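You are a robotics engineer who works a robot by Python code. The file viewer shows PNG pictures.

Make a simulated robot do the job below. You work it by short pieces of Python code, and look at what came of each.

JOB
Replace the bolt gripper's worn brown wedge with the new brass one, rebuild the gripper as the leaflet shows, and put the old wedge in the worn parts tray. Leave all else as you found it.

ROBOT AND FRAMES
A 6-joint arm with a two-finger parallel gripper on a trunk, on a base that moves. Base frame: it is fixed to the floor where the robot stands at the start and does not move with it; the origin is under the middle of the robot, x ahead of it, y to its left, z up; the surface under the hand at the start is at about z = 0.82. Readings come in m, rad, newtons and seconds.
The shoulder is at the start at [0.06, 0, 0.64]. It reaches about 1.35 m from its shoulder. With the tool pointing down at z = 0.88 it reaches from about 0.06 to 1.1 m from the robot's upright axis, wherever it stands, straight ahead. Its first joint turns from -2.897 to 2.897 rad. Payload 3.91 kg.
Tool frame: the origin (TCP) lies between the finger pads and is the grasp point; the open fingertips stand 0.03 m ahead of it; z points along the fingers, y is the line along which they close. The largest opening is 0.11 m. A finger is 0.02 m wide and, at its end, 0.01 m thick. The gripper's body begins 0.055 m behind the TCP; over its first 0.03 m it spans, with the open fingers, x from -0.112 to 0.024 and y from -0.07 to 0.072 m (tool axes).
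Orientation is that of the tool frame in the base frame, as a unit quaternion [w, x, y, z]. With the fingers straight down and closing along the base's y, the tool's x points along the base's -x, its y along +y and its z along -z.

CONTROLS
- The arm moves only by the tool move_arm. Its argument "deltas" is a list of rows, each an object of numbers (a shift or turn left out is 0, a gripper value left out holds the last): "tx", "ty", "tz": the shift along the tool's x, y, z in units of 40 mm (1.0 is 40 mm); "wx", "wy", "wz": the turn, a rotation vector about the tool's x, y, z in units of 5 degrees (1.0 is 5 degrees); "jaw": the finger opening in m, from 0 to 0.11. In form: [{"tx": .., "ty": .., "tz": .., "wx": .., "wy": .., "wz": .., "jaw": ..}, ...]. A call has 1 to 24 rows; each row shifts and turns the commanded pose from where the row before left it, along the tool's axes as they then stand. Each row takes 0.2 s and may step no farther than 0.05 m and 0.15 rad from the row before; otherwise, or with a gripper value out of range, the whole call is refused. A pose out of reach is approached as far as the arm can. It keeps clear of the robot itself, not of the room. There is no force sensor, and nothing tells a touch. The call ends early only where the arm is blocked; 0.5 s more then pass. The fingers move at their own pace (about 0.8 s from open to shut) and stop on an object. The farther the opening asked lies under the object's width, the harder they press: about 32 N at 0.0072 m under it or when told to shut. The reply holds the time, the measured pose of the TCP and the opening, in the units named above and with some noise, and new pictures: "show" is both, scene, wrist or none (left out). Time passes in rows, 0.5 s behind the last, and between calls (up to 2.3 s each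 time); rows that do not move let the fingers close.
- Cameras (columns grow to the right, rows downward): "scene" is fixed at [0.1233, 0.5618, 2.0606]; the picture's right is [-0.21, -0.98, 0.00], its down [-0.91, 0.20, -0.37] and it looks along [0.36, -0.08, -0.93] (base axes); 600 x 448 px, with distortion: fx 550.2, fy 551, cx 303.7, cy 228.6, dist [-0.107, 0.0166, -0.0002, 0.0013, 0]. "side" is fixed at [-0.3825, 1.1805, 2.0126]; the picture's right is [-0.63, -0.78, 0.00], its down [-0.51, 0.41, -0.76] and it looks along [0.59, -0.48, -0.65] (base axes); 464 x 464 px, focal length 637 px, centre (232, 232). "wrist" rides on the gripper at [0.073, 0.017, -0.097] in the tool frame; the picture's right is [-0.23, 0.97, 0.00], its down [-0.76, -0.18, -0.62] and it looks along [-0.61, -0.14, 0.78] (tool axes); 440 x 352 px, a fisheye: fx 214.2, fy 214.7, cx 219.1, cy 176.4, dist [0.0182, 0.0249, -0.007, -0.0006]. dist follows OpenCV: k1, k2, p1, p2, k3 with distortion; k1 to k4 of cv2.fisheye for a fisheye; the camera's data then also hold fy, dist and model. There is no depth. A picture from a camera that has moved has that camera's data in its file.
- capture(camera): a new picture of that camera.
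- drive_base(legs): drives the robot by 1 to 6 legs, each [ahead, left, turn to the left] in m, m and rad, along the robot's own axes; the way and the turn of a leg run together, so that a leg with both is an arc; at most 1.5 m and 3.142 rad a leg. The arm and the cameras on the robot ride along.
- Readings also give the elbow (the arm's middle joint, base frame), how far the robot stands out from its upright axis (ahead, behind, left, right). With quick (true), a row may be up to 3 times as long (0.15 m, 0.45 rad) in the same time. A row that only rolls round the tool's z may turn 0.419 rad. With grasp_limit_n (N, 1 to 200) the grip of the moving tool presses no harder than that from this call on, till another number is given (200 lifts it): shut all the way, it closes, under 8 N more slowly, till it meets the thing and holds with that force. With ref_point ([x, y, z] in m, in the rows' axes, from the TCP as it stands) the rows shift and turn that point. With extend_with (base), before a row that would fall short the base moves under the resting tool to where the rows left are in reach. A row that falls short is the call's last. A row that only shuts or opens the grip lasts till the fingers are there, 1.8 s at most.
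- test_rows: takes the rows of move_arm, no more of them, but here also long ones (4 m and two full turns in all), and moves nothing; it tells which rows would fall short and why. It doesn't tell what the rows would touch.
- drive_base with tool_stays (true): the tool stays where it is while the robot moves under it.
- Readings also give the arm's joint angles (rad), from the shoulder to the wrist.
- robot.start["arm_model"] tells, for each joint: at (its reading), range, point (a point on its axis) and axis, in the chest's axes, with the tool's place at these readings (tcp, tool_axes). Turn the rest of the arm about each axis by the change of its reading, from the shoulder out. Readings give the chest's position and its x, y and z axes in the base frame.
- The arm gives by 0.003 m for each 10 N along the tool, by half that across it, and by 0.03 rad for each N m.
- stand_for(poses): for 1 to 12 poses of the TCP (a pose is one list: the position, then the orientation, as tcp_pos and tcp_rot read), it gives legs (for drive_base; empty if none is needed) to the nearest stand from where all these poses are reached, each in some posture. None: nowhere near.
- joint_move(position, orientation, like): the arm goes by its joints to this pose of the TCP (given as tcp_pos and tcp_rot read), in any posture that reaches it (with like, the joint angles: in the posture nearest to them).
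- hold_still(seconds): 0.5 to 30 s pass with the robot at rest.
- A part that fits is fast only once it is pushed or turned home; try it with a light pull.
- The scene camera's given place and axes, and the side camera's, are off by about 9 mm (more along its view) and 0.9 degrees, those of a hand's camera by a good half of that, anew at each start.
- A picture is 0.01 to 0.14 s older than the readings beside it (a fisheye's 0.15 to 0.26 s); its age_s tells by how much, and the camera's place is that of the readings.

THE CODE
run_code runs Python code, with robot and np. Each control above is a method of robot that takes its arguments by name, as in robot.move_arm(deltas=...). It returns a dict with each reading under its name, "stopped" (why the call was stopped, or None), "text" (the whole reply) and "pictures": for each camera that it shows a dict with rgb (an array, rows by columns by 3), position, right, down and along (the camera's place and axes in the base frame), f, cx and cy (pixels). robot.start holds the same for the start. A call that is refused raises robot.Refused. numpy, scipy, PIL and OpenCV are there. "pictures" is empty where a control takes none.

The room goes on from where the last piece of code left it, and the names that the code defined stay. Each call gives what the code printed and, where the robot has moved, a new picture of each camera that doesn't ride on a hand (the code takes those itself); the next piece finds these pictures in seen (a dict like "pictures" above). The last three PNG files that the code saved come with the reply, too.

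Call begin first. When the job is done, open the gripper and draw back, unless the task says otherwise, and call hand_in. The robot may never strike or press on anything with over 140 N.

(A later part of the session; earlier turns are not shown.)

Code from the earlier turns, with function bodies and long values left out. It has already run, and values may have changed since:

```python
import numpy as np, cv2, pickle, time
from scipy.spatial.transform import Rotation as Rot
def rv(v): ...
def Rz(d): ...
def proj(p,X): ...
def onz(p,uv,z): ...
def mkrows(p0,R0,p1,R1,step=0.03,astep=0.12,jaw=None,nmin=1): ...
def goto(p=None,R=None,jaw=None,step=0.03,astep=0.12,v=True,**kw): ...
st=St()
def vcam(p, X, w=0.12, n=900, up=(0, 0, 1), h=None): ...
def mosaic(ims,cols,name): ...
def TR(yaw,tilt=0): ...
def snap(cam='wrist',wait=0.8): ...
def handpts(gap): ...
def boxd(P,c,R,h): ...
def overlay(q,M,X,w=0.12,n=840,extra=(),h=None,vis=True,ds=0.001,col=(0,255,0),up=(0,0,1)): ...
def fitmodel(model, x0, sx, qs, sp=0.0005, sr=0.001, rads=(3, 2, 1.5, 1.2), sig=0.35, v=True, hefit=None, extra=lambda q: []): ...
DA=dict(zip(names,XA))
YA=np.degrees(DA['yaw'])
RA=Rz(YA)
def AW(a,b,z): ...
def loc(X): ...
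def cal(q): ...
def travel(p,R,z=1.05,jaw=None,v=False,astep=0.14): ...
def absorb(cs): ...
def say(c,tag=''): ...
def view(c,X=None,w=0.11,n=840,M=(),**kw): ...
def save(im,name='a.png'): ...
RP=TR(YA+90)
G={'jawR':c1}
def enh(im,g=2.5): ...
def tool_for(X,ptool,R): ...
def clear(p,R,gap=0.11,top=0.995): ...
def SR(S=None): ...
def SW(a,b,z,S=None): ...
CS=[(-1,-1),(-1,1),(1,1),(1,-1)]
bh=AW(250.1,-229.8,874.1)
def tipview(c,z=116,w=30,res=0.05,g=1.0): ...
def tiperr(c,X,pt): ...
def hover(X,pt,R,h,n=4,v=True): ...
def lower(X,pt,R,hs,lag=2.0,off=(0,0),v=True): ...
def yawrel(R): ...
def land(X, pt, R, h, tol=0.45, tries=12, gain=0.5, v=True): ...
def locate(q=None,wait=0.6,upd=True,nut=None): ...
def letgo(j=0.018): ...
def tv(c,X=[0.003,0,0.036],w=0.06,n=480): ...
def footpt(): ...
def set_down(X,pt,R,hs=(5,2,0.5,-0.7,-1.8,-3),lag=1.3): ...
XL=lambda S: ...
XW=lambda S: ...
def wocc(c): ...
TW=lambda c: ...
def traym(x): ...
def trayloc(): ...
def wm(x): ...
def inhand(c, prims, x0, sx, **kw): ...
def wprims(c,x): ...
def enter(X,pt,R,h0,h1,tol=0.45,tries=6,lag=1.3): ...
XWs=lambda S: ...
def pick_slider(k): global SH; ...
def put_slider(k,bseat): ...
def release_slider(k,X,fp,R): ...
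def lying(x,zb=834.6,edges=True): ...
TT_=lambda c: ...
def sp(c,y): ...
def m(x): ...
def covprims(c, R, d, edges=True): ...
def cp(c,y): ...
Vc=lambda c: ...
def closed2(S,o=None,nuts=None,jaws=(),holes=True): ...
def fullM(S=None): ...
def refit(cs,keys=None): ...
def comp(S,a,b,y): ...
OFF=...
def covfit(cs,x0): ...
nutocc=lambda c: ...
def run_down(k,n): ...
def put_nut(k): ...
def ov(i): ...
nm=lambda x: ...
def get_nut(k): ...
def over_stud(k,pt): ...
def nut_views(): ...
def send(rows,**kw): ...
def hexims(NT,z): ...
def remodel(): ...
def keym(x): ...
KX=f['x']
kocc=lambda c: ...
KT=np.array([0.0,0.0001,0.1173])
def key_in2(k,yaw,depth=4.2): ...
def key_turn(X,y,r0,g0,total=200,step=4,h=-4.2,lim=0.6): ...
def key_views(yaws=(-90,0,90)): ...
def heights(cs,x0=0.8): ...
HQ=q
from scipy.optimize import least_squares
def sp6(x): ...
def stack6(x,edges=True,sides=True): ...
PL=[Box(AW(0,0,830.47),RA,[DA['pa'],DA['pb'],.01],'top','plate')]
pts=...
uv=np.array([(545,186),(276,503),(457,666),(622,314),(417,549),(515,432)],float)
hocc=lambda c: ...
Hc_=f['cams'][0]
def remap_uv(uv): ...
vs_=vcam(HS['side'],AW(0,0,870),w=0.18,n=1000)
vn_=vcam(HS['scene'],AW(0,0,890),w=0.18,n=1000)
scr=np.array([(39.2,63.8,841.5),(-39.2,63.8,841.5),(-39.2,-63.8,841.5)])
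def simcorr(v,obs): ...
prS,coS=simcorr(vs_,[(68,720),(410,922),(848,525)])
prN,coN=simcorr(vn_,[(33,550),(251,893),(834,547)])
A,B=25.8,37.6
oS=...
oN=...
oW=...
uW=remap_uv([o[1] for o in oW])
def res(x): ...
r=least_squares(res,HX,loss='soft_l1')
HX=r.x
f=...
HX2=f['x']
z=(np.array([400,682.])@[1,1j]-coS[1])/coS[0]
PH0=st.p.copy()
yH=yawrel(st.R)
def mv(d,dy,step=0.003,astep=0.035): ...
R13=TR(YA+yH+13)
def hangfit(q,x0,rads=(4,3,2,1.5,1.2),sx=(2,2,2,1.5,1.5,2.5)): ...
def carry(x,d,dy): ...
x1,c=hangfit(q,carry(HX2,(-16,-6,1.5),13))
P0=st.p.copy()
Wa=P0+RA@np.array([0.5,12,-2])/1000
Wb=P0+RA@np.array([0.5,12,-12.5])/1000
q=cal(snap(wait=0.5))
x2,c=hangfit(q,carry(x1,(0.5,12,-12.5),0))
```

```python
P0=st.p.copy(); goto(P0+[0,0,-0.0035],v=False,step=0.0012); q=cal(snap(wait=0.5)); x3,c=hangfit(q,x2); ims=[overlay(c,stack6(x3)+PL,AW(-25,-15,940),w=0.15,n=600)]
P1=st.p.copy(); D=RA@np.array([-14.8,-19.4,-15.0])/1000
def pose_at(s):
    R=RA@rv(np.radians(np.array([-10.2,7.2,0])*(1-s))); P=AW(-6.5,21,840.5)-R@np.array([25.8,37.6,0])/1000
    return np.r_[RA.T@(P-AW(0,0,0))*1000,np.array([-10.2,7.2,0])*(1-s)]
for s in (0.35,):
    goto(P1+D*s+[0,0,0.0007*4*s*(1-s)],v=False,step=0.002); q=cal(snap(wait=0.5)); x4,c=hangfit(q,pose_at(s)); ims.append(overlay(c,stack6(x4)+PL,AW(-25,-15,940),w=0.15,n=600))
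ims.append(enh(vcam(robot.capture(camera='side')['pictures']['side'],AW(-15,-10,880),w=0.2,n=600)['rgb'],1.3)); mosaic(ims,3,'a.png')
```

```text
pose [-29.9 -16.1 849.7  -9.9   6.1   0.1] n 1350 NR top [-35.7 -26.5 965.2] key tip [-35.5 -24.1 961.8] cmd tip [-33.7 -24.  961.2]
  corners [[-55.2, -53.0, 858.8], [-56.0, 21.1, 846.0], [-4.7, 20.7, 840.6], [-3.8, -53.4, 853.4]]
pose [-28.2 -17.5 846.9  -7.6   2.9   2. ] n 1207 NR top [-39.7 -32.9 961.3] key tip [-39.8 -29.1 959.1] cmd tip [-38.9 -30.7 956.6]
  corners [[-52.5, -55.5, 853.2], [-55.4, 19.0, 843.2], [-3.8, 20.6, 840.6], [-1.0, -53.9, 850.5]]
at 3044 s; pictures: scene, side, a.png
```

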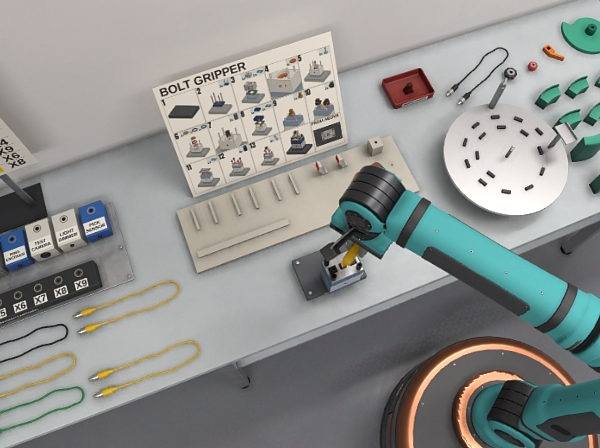

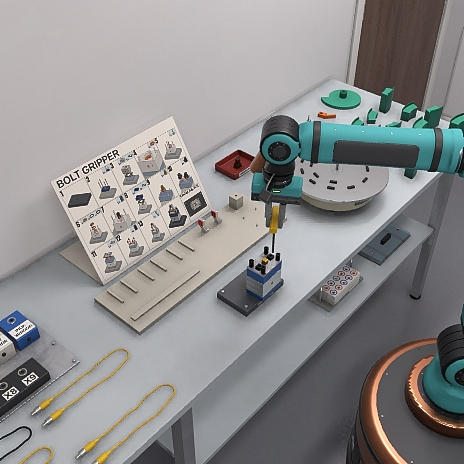

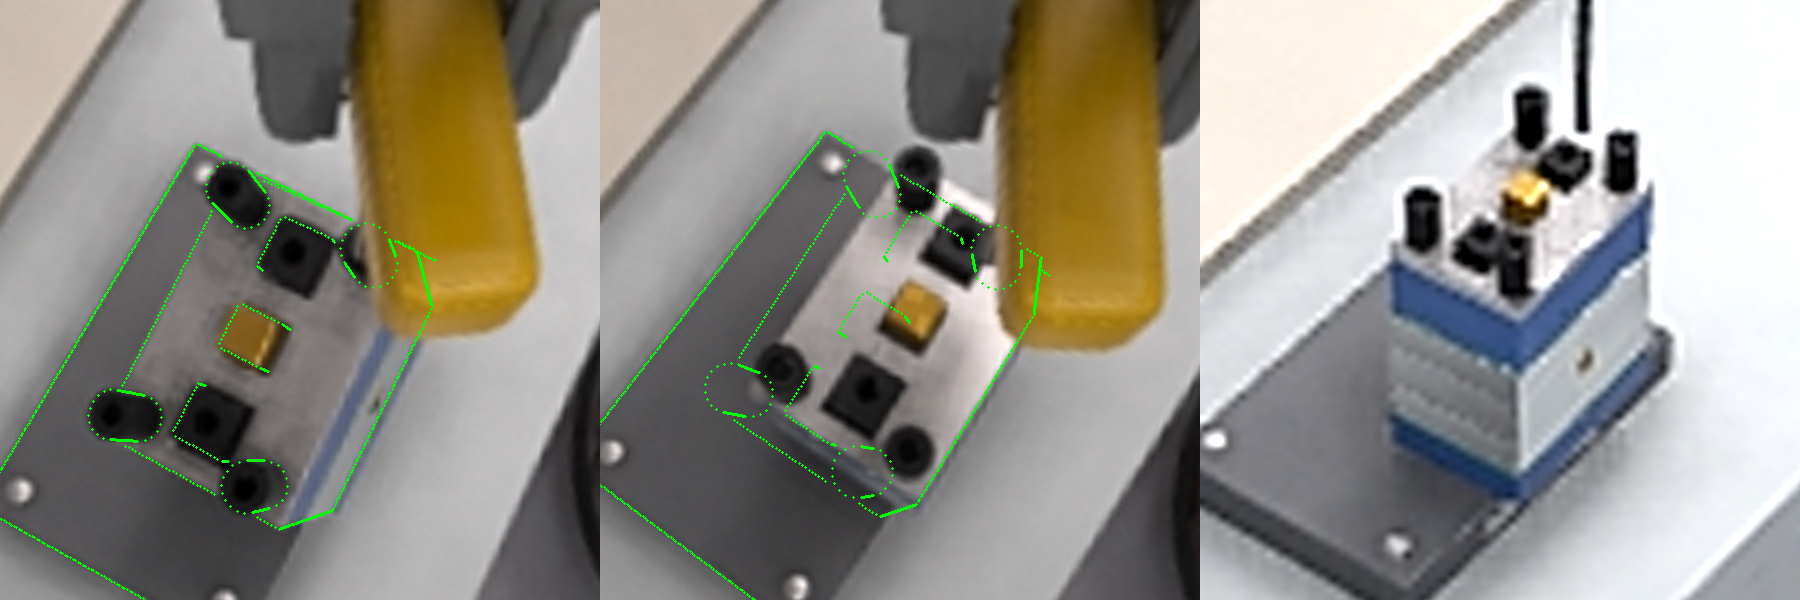

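```python
goto(st.p+[0,0,0.025],v=False,step=0.006); q=cal(snap())
x5,c=hangfit(q,np.array([-31,-16.5,840.5,0,0,0.]),rads=(5,4,3,2,1.5,1.2),sx=(3,3,1,1,1,3))
print(st.last['finger_gap'])
mosaic([overlay(c,stack6(x5)+PL,AW(-25,-15,930),w=0.15,n=700),tipview(c,z=117.3,w=30,res=30/700)],2,'a.png')
```

```text
pose [-30.  -18.  840.3  -2.2   0.3   2. ] n 1431 NR top [-46.4 -44.2 952.1] key tip [-39.7 -30.2 980.4] cmd tip [-38.9 -30.7 981.6]
  corners [[-54.5, -56.5, 841.8], [-57.1, 18.6, 838.9], [-5.6, 20.4, 838.7], [-2.9, -54.7, 841.6]]
0.0173
at 3046 s; pictures: scene, side, a.png
```

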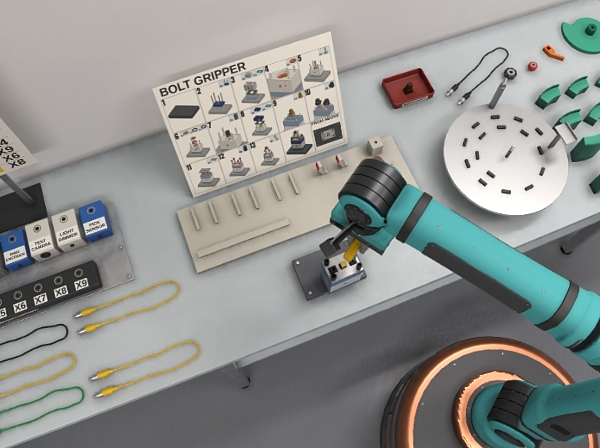

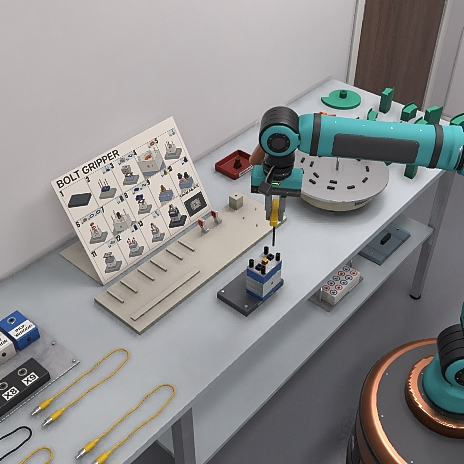

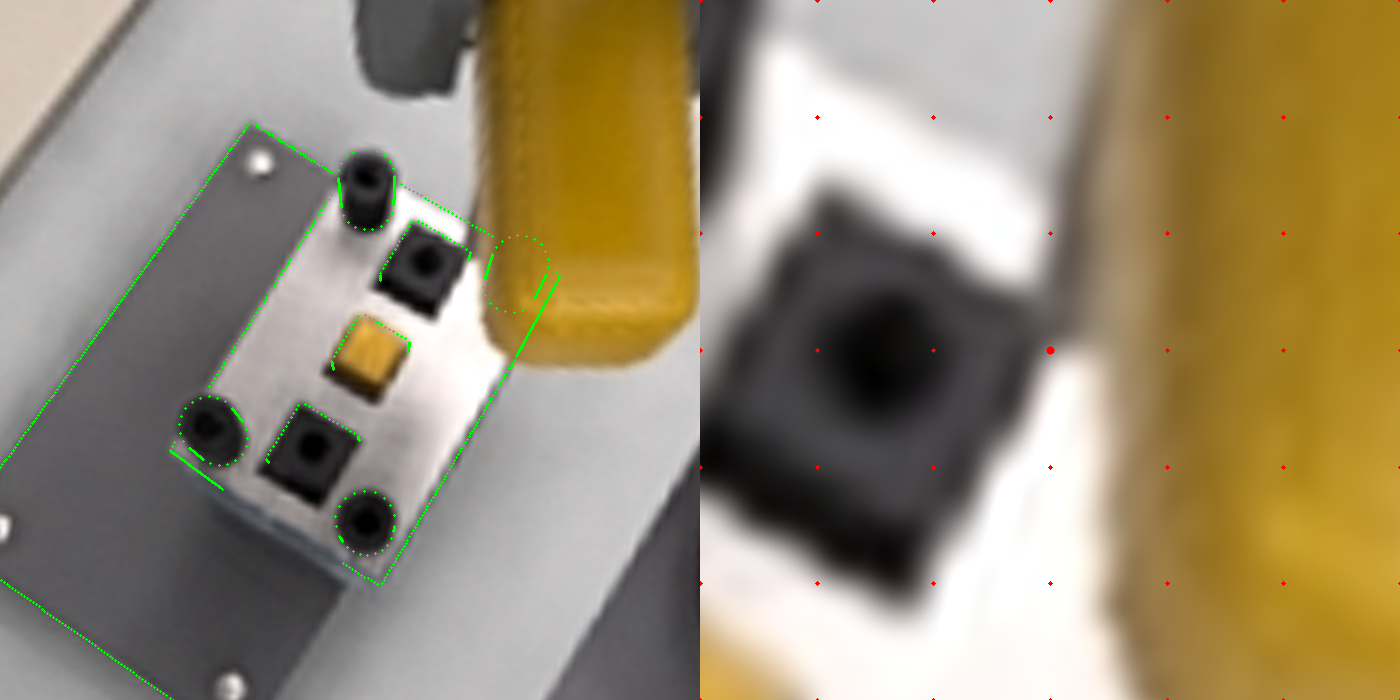

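```python
f=fitmodel(lambda x:closed2(x)+st.BM+list(st.more),np.array([-29.6,-14.2,2.0]),np.array([2,2,2.]),[q],rads=(3,2,1.5,1.2),extra=hocc); st.S=f['x']; print(st.S); remodel(); st.extra=kocc
goto(st.p+[0,0,0.01],v=False); travel(AW(205,-215,1005),RP,z=1.10); cs=[locate() for i in range(3)]; c=cs[-1]; say(c); absorb(cs)
im=np.mean([tipview(c,z=117.3,w=20,res=0.03).astype(float) for c in cs],0).astype(np.uint8)
prev=tipview(cal(st.pics[G['key2_up']['id']+2]),z=117.3,w=20,res=0.03)
mosaic([prev,im],2,'a.png')
mosaic([enh(tv(q_,X=[0.01,0,0.012],w=0.11,n=700),0.6) for q_ in (cal(st.pics[G['key2_up']['id']+2]),c)],2,'b.png')
```

```text
n 1456 mad px 0.14
[-29.6075 -14.2048   1.9412]
 tcp [ 204.78 -215.33 1003.28] cmd [ 205. -215. 1005.] rot [ 0.16 -0.39 -0.33] yaw 89.67 gap 17.3 (395, 0.09)
at 3053 s; pictures: scene, side, a.png, b.png
```

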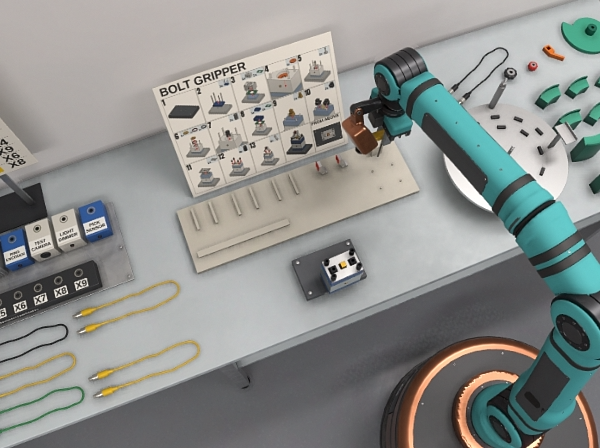

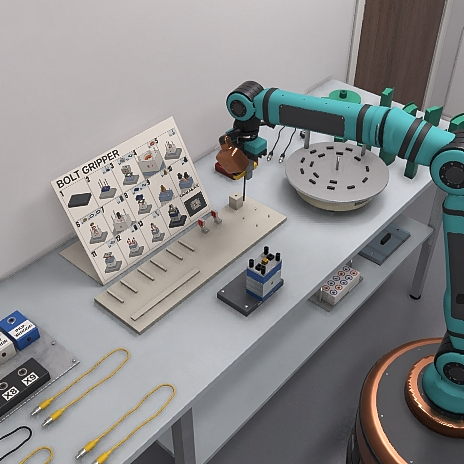

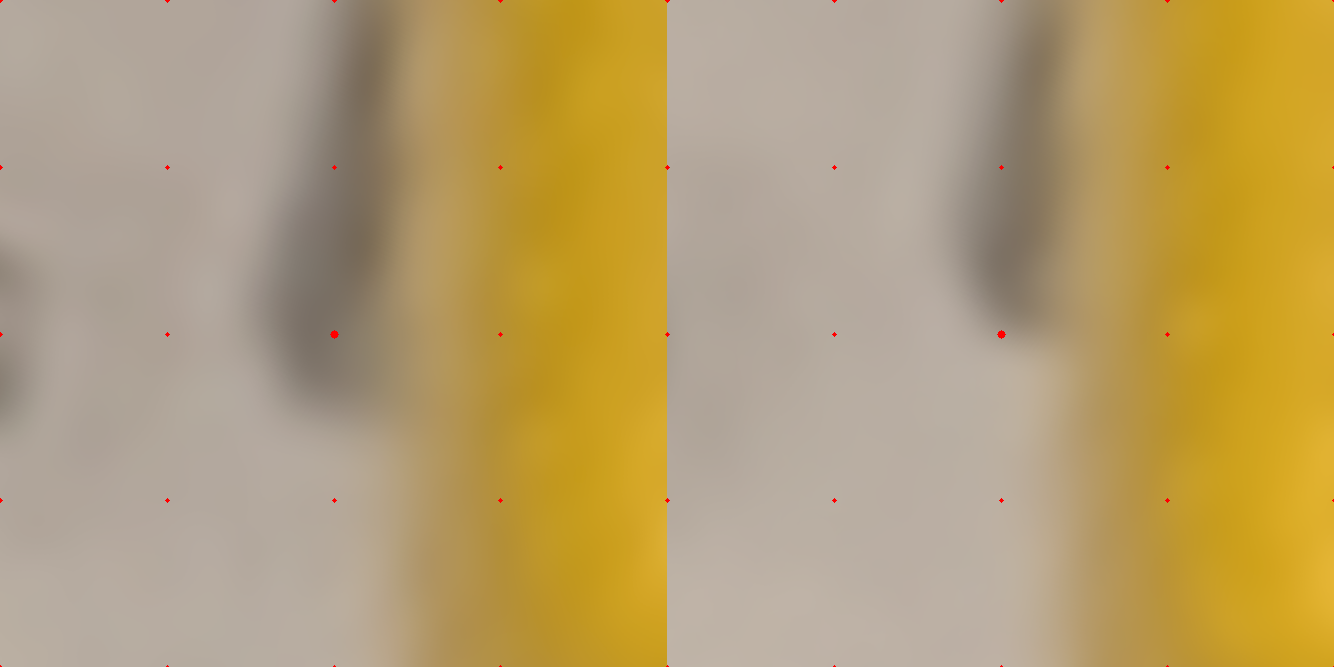

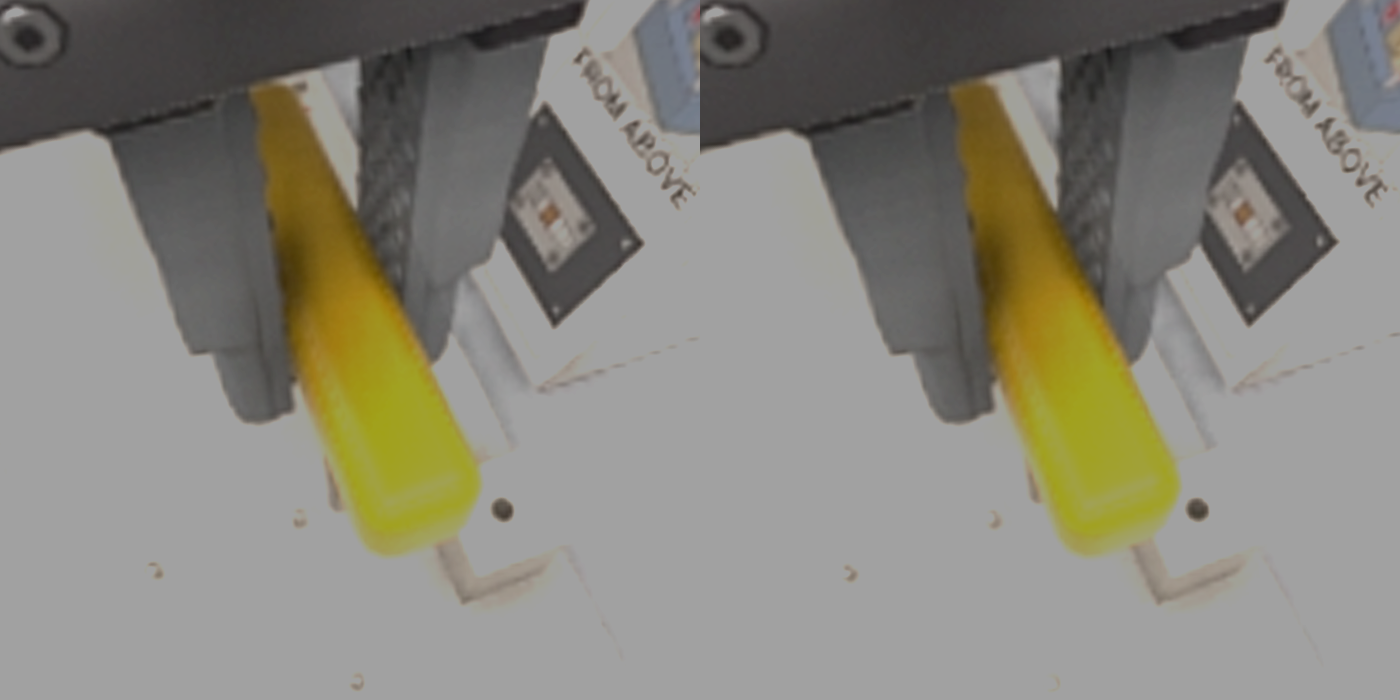

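```python
KT=np.array([-0.0023,-0.0005,0.1173])
def upright_for(KT,R):
    u=KT-np.array([0.00013,0.00025,0.0107]); u/=np.linalg.norm(u); w=np.cross(u,[0,0,1.]); return R@rv(w)
RK=upright_for(KT,RP); print(RK@(KT-np.array([0.00013,0.00025,0.0107]))*1000)
goto(tool_for(bh,KT,RK)+[0,0,0.012],RK,v=False,step=0.012)
c=hover(bh,KT,RK,4,2); c,e=land(bh,KT,RK,1.5); ims=[tipview(c,z=117.3,w=20,res=0.04)]
c,ok=lower(bh,KT,RK,[-1.5,-4,-10,-20,-30,-36,-38.5,-40,-41.2],lag=1.6); print(ok); mosaic(ims,1,'a.png')
```

```text
[   0.        0.0002 -106.6303]
hover mean [-0.72 -0.16 -0.21] sd [0.46 0.55 0.26] rot [0.09 0.2  0.26] 291 [0.16 0.18 0.23] S [-29.61 -14.2    1.94]
land(3) [-0.16 -0.05  1.18]
h -1.5 tip [-0.75 -0.3  -0.72] lag 0.8 rot [0.1  0.19 0.23] gap 17.2 S [-29.61 -14.2    1.94]
h -4 tip [-0.93 -0.6  -3.37] lag 0.6 rot [0.29 0.1  0.25] gap 17.2 S [-29.61 -14.2    1.94]
h -10 tip [-1.12 -0.46 -9.23] lag 0.8 rot [0.2  0.12 0.16] gap 17.2 S [-29.61 -14.2    1.94]
h -20 tip [ -1.04  -0.54 -18.38] lag 1.6 rot [0.14 0.04 0.21] gap 17.2 S [-29.61 -14.2    1.94]
False
at 3068 s; pictures: scene, side, a.png
```

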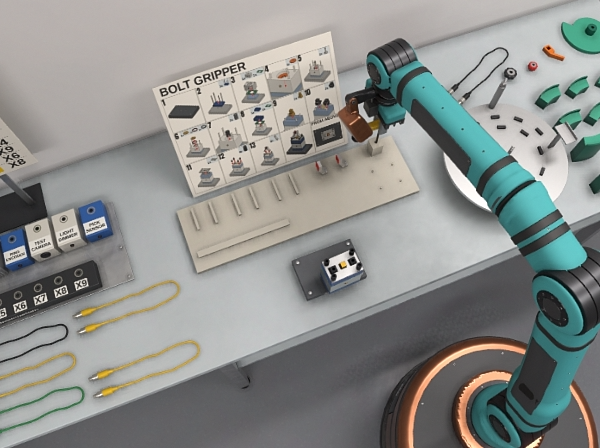

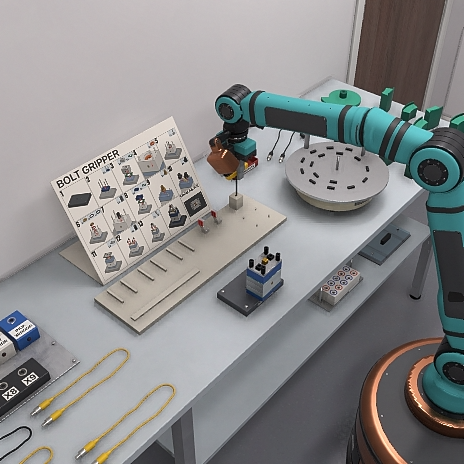

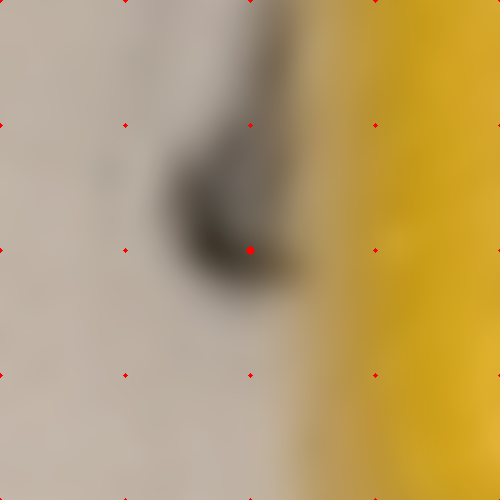

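```python
st.p=st.p+RA@np.array([-0.6,-0.3,0.7])/1000
c,ok=lower(bh,KT,RK,[-26,-32,-36,-38.5,-40],lag=1.7); e=tiperr(c,bh,KT); print(ok,e)
if e[2]<-38.3:
    letgo(0.03); st.extra=lambda c:[]; st.keyin=True; remodel(); goto(st.p+[0,0,0.045],v=False,step=0.008); c=locate()
    save(overlay(c,keym(KX),AW(251,-228,925),w=0.14,n=600),'a.png')
```

```text
h -26 tip [ -0.35  -0.57 -26.53] lag -0.5 rot [0.14 0.13 0.22] gap 17.2 S [-29.61 -14.2    1.94]
h -32 tip [ -0.45  -0.13 -32.21] lag -0.2 rot [0.14 0.19 0.21] gap 17.2 S [-29.61 -14.2    1.94]
h -36 tip [ -0.8    0.1  -35.39] lag 0.6 rot [0.12 0.14 0.16] gap 17.2 S [-29.61 -14.2    1.94]
h -38.5 tip [  0.24  -0.66 -37.91] lag 0.6 rot [0.27 0.18 0.18] gap 17.2 S [-29.61 -14.2    1.94]
h -40 tip [ -0.81  -0.22 -39.91] lag 0.1 rot [0.13 0.21 0.23] gap 17.2 S [-29.61 -14.2    1.94]
True [ -0.8104  -0.2239 -39.9129]
at 3078 s; pictures: scene, side, a.png
```

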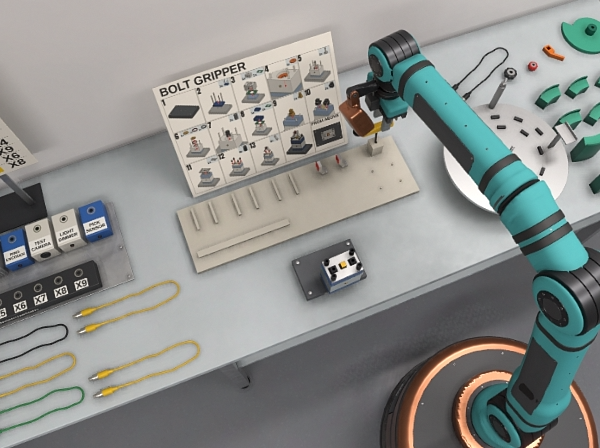

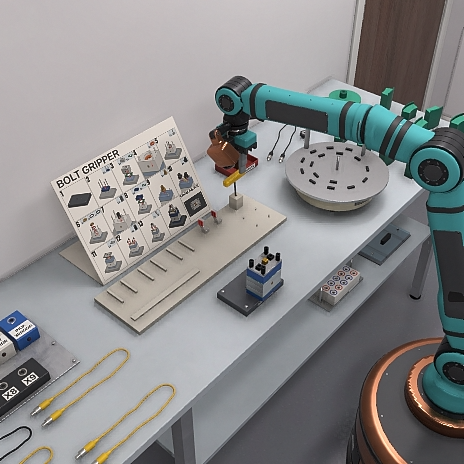

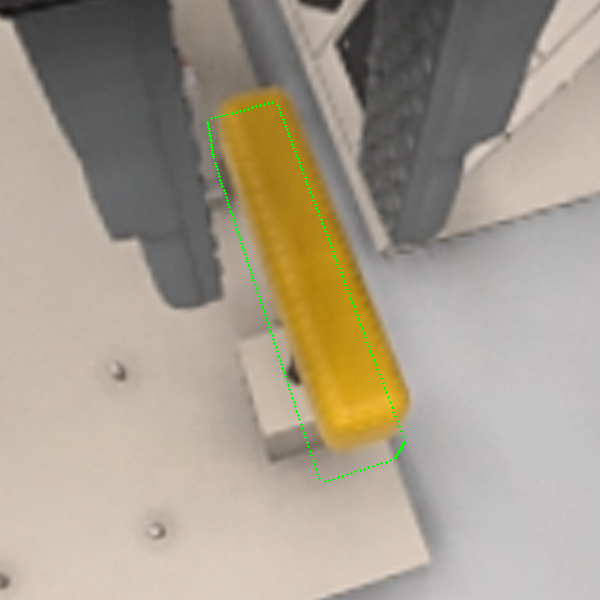

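```python
import inspect
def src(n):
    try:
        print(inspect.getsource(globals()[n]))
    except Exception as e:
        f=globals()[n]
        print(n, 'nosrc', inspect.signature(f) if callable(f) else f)
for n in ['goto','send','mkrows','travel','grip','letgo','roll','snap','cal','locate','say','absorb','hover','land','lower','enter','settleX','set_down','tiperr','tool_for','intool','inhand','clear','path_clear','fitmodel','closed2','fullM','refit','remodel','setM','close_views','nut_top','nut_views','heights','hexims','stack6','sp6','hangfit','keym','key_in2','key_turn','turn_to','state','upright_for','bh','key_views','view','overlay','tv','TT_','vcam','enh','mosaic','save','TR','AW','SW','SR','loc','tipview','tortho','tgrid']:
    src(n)
print(vars(st).keys())
```

```text
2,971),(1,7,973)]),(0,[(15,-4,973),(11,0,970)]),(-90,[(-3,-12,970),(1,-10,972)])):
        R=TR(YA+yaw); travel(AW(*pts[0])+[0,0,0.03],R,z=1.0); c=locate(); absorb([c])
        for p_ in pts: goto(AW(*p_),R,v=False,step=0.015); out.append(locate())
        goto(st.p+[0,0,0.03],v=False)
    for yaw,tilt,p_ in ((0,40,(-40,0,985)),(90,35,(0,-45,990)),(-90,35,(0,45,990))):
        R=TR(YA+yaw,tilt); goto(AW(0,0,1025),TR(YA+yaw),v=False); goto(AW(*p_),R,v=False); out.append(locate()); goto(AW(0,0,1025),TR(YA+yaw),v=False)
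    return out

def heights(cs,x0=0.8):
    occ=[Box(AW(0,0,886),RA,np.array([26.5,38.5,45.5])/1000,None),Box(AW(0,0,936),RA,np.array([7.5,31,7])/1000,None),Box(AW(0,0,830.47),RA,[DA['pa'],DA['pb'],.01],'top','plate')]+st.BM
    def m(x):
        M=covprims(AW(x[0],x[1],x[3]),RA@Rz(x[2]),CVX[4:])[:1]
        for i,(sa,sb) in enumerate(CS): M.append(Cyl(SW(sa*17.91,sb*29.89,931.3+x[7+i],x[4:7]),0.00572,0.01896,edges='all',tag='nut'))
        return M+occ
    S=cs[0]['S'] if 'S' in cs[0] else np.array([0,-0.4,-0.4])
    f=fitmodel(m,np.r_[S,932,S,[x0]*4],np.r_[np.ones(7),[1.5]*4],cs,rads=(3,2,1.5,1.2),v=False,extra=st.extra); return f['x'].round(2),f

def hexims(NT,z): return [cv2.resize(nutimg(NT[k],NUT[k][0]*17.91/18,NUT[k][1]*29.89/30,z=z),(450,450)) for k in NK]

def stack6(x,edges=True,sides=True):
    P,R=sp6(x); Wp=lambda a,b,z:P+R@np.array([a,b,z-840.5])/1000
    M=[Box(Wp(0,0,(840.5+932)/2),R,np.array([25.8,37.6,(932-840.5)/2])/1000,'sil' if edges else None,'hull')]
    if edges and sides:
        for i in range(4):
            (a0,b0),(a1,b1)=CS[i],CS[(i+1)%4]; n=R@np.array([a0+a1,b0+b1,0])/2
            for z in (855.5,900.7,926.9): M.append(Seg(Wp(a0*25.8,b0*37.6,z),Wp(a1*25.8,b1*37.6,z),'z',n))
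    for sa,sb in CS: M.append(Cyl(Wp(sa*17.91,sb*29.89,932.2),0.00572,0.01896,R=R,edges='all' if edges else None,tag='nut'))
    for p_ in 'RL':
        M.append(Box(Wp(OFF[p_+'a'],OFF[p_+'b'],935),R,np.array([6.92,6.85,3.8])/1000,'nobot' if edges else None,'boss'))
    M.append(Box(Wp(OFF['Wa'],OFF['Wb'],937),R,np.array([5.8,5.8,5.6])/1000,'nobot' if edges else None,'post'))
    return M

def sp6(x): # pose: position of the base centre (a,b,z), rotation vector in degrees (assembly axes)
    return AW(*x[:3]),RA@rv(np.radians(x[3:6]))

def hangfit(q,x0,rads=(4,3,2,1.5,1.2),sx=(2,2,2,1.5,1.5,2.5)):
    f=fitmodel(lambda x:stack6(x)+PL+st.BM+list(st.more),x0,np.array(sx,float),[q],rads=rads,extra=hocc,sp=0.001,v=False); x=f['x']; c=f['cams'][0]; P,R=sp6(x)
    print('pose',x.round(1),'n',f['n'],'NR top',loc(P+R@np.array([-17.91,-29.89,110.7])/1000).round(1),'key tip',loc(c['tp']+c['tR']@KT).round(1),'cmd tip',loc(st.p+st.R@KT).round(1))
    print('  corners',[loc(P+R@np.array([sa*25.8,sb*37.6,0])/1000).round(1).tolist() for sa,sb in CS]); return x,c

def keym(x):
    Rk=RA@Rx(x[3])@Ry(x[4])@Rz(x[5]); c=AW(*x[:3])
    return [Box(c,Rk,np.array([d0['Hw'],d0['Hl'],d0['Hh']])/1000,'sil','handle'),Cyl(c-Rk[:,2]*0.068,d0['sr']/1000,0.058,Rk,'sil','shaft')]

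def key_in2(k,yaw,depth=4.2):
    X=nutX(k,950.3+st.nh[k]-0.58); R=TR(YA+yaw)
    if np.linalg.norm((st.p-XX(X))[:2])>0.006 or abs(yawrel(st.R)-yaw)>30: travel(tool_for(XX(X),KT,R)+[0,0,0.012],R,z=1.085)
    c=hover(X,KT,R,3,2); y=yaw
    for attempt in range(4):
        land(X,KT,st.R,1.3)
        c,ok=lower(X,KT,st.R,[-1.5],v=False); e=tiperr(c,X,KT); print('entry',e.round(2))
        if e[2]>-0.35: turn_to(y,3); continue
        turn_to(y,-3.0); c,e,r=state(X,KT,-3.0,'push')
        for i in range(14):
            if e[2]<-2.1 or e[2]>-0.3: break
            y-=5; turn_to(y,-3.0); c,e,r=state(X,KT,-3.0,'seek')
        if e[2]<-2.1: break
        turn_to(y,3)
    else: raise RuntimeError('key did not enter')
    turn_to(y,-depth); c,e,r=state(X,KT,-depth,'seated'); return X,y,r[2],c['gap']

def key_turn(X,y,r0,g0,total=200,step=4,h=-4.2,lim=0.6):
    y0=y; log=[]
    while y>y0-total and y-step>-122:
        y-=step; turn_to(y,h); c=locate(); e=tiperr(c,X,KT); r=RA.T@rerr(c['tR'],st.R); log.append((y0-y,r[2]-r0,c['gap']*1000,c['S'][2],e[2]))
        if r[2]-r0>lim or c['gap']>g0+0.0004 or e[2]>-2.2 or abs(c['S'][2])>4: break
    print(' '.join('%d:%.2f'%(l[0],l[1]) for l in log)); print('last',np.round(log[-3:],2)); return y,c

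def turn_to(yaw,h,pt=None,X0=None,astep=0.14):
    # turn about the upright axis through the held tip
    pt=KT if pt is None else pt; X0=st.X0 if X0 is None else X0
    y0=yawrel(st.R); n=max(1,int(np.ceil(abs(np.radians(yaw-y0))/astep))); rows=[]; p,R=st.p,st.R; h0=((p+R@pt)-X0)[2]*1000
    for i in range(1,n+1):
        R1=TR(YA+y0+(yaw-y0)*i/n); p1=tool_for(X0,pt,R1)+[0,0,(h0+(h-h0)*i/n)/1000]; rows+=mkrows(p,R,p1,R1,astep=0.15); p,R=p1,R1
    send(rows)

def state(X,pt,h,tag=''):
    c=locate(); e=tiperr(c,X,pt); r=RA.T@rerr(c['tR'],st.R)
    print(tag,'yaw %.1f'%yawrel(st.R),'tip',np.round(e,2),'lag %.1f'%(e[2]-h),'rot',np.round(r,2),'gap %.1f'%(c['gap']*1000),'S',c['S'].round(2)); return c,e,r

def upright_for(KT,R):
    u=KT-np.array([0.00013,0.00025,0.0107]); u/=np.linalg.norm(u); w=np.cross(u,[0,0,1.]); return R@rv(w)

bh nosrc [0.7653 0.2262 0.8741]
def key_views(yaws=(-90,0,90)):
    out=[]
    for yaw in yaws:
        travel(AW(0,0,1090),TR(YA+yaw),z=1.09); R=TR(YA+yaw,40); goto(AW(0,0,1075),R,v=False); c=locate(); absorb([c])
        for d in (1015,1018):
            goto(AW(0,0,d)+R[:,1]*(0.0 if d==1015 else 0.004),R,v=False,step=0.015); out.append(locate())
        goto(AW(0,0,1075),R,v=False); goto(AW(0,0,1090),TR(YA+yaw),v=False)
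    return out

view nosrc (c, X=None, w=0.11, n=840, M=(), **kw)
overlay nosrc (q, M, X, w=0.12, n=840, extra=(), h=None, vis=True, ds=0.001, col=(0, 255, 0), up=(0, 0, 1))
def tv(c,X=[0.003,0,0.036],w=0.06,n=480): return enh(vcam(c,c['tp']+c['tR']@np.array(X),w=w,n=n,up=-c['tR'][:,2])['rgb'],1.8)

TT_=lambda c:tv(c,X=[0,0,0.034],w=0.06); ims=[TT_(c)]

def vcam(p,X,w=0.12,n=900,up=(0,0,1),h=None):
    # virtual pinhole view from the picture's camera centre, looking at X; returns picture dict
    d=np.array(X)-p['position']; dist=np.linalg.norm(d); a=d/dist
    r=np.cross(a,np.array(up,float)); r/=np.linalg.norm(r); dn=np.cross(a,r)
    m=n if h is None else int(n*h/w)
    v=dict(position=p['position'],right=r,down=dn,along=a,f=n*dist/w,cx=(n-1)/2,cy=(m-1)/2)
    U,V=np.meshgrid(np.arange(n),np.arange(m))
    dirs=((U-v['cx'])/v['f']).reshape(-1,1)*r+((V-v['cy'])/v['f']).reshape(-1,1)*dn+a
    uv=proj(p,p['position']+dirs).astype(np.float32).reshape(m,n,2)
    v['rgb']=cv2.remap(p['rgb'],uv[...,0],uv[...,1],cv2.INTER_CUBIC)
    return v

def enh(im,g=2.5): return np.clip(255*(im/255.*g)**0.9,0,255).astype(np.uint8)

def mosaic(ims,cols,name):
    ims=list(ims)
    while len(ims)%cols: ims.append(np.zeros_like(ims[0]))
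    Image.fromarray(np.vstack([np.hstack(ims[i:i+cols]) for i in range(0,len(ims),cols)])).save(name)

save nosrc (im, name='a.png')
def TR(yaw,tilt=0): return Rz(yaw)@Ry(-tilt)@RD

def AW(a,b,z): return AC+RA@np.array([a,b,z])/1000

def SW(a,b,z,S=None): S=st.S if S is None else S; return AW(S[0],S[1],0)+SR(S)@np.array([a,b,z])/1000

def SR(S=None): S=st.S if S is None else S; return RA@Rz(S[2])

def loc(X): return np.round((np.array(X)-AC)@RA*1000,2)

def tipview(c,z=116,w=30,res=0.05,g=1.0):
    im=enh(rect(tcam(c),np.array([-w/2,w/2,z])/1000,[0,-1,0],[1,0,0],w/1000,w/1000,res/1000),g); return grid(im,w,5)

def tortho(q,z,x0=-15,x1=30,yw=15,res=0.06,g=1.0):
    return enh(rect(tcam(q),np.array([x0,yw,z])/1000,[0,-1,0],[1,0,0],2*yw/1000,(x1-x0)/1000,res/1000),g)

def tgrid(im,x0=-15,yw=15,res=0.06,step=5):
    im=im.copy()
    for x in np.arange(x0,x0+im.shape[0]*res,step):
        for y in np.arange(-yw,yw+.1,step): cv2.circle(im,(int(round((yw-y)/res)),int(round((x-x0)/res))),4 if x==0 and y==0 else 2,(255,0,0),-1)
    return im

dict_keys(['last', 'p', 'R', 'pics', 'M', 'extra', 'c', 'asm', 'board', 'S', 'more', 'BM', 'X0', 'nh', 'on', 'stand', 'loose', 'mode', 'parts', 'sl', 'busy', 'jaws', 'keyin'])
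at 3078 s; pictures: none, as the robot has not moved
```

```python
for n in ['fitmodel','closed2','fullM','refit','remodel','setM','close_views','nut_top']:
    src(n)
print(OFF); print(DA); print(st.S, loc(st.p), yawrel(st.R))
```

```text
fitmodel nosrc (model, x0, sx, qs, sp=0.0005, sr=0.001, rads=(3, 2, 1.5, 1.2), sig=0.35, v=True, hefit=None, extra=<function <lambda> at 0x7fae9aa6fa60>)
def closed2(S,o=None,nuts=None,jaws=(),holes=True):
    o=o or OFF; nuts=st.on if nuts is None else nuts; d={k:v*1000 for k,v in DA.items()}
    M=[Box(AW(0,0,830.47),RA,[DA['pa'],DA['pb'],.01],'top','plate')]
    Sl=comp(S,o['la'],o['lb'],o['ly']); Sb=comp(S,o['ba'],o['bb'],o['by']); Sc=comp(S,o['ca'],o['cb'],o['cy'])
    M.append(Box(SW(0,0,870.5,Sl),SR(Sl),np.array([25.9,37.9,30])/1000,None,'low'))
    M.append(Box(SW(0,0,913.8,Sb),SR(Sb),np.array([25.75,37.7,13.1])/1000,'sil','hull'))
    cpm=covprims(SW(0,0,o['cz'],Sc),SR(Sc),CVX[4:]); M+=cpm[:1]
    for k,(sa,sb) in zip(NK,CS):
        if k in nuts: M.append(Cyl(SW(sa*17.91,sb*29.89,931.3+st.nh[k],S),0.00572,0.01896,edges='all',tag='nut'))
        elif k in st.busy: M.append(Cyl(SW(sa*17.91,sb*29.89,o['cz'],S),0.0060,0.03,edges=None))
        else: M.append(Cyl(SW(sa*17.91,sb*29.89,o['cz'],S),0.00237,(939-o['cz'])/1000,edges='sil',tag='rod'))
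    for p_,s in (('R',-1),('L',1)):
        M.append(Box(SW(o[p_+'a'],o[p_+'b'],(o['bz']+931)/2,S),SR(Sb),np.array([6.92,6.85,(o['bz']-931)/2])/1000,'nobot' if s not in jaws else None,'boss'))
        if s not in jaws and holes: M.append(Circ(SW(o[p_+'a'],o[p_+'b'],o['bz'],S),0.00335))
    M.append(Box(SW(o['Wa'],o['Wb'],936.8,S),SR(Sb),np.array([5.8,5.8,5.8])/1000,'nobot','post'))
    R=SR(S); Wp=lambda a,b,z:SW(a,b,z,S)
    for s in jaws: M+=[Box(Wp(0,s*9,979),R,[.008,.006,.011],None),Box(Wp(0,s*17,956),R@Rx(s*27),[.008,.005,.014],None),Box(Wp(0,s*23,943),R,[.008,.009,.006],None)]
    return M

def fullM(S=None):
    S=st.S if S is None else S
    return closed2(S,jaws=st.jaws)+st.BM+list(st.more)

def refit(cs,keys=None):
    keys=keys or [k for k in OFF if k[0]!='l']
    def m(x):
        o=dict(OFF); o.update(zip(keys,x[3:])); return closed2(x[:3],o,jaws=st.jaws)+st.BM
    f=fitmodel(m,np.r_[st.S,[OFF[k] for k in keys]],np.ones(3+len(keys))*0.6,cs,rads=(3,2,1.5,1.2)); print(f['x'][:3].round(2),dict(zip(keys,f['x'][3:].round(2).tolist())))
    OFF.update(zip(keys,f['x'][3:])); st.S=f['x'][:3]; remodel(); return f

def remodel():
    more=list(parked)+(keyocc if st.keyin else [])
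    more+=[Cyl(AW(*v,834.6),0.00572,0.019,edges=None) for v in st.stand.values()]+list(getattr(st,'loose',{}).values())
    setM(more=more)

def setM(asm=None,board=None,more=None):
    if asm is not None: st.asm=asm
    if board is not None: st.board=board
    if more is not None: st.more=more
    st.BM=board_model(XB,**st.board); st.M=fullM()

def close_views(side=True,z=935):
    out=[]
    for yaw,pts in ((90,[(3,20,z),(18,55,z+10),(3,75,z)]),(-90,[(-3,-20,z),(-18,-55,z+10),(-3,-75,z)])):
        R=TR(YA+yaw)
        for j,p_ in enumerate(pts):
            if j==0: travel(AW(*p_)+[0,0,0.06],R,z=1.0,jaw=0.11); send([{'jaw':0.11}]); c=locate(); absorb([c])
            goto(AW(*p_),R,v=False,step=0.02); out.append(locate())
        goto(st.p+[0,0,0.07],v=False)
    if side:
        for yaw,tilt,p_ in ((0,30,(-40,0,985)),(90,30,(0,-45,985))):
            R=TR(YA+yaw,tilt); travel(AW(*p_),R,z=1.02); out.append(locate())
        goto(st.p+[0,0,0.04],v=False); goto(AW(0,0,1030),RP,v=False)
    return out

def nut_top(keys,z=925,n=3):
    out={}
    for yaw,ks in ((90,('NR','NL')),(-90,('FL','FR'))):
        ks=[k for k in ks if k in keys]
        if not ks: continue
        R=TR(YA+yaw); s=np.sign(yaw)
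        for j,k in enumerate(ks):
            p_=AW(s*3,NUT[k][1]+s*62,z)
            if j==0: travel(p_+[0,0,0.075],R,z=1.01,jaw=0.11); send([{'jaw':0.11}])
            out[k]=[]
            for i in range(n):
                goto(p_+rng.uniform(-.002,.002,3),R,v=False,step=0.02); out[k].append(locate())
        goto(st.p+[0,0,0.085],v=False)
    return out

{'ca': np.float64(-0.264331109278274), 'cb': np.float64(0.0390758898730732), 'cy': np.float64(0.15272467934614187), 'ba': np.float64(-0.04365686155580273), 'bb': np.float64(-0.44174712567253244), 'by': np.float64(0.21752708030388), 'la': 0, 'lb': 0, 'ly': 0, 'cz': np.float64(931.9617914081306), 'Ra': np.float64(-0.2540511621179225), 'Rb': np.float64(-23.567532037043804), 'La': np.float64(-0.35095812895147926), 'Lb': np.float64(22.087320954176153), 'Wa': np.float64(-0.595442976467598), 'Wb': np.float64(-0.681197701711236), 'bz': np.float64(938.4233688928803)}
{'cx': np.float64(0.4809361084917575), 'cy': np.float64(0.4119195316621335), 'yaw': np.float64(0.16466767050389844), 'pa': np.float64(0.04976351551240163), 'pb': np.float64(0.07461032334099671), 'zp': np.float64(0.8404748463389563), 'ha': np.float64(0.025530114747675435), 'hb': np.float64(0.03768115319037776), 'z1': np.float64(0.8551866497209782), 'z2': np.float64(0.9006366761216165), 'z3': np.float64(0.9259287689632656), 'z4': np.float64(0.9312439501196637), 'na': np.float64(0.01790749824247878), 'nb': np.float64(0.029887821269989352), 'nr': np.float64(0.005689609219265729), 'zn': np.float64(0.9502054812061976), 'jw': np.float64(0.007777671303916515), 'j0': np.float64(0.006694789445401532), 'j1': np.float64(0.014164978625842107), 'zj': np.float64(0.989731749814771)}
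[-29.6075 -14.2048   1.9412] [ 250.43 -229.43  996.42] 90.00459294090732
at 3078 s; pictures: none, as the robot has not moved
```

```python
cs=[]
travel(AW(-10,-10,1040),RP,z=1.04,jaw=0.11); send([{'jaw':0.11}]); c=locate(); say(c); absorb([c])
goto(AW(-10,0,1000),RP,v=False); c=locate(); say(c); cs.append(c)
travel(AW(-10,-10,1000),TR(YA+180),z=1.02); c=locate(); say(c); cs.append(c)
print(st.S)
mosaic([view(q,AW(-15,-5,880),w=0.2,n=700) if False else enh(vcam(q,AW(-15,-5,880),w=0.2,n=700)['rgb'],1.3) for q in cs],2,'a.png')
```

```text
tcp [  -8.47  -10.22 1042.69] cmd [ -10.  -10. 1040.] rot [-0.09  0.25  0.11] yaw 90.11 gap 110.0 (1240, 0.15)
 tcp [ -9.94  -1.23 997.64] cmd [ -10.    0. 1000.] rot [0.2  0.11 0.08] yaw 90.08 gap 110.0 (1086, 0.16)
 tcp [-10.76 -11.81 998.64] cmd [ -10.  -10. 1000.] rot [ 0.11 -0.01 -0.17] yaw 179.83 gap 110.0 (808, 0.14)
[-30.1327 -13.7984   2.0284]
at 3088 s; pictures: scene, side, a.png
```

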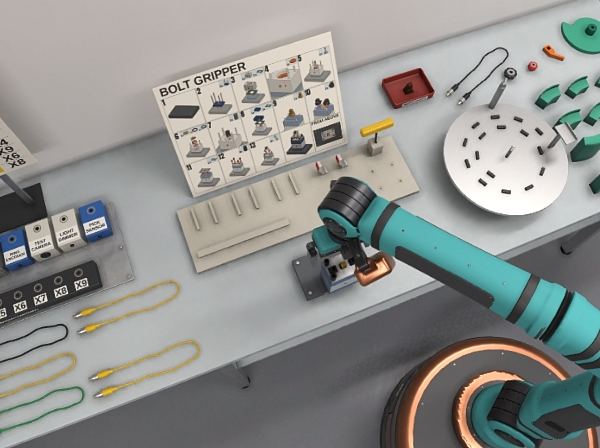

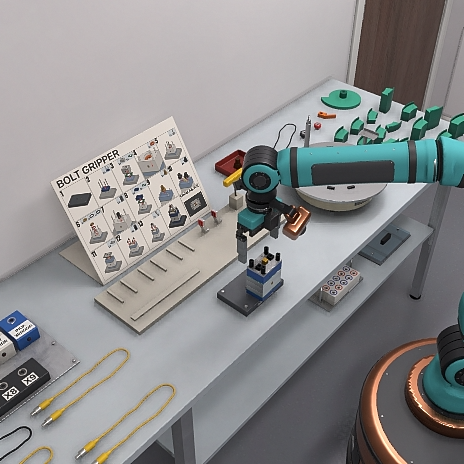

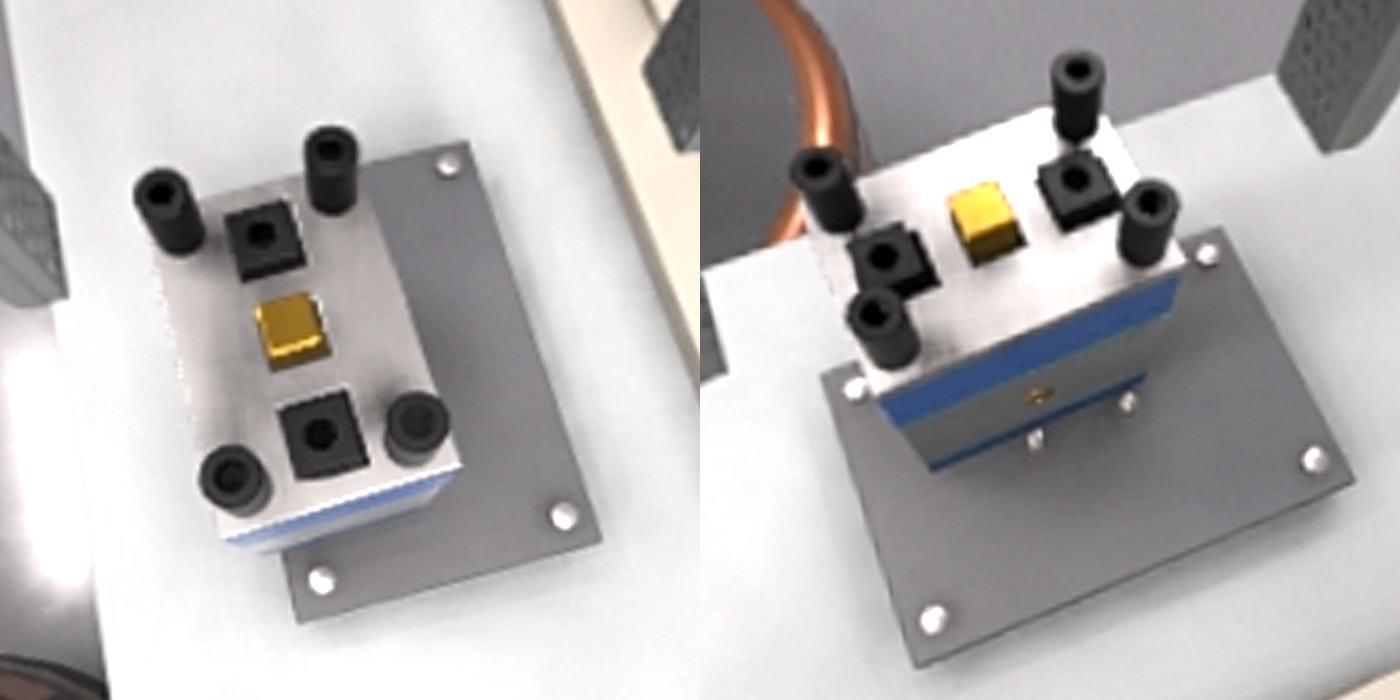

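```python
def clr(p,R,gap=0.11):
    P=handpts(gap)@R.T+p
    return round(float(boxd(P,SW(0,0,896),SR(),np.array([.026,.038,.056])).min()),3), round(float(P[:,2].min()),3)
R=TR(YA+180)
for p_ in [(45,-10,930),(45,0,920),(60,0,915)]:
    print(clr(AW(*p_),R),clear(AW(*p_),R))
cs2=[]
goto(AW(45,-10,1000),R,v=False)
for p_ in [(45,-25,930),(45,5,925),(60,-15,920)]:
    goto(AW(*p_),R,v=False,step=0.02); c=locate(); say(c); cs2.append(c)
mosaic([enh(vcam(q,AW(-3,-5,865),w=0.11,n=700)['rgb'],1.3) for q in cs2],2,'a.png'); print(st.S)
```

```text
(0.028, 0.9) {'table': 0.065, 'asm': 0.011, 'leaf': 0.221, 'key': 0.176, 'turn': 0.214}
(0.018, 0.89) {'table': 0.055, 'asm': 0.019, 'leaf': 0.216, 'key': 0.18, 'turn': 0.221}
(0.013, 0.885) {'table': 0.05, 'asm': 0.014, 'leaf': 0.201, 'key': 0.171, 'turn': 0.22}
 tcp [ 43.41 -25.2  927.86] cmd [ 45. -25. 930.] rot [ 0.07  0.11 -0.14] yaw 179.86 gap 110.0 (591, 0.12)
 tcp [ 43.4    4.68 921.1 ] cmd [ 45.   5. 925.] rot [ 0.11  0.2  -0.15] yaw 179.85 gap 110.0 (582, 0.11)
 tcp [ 57.53 -15.16 916.46] cmd [ 60. -15. 920.] rot [ 0.12  0.04 -0.14] yaw 179.86 gap 110.0 (573, 0.09)
[-30.1327 -13.7984   2.0284]
at 3093 s; pictures: scene, side, a.png
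```

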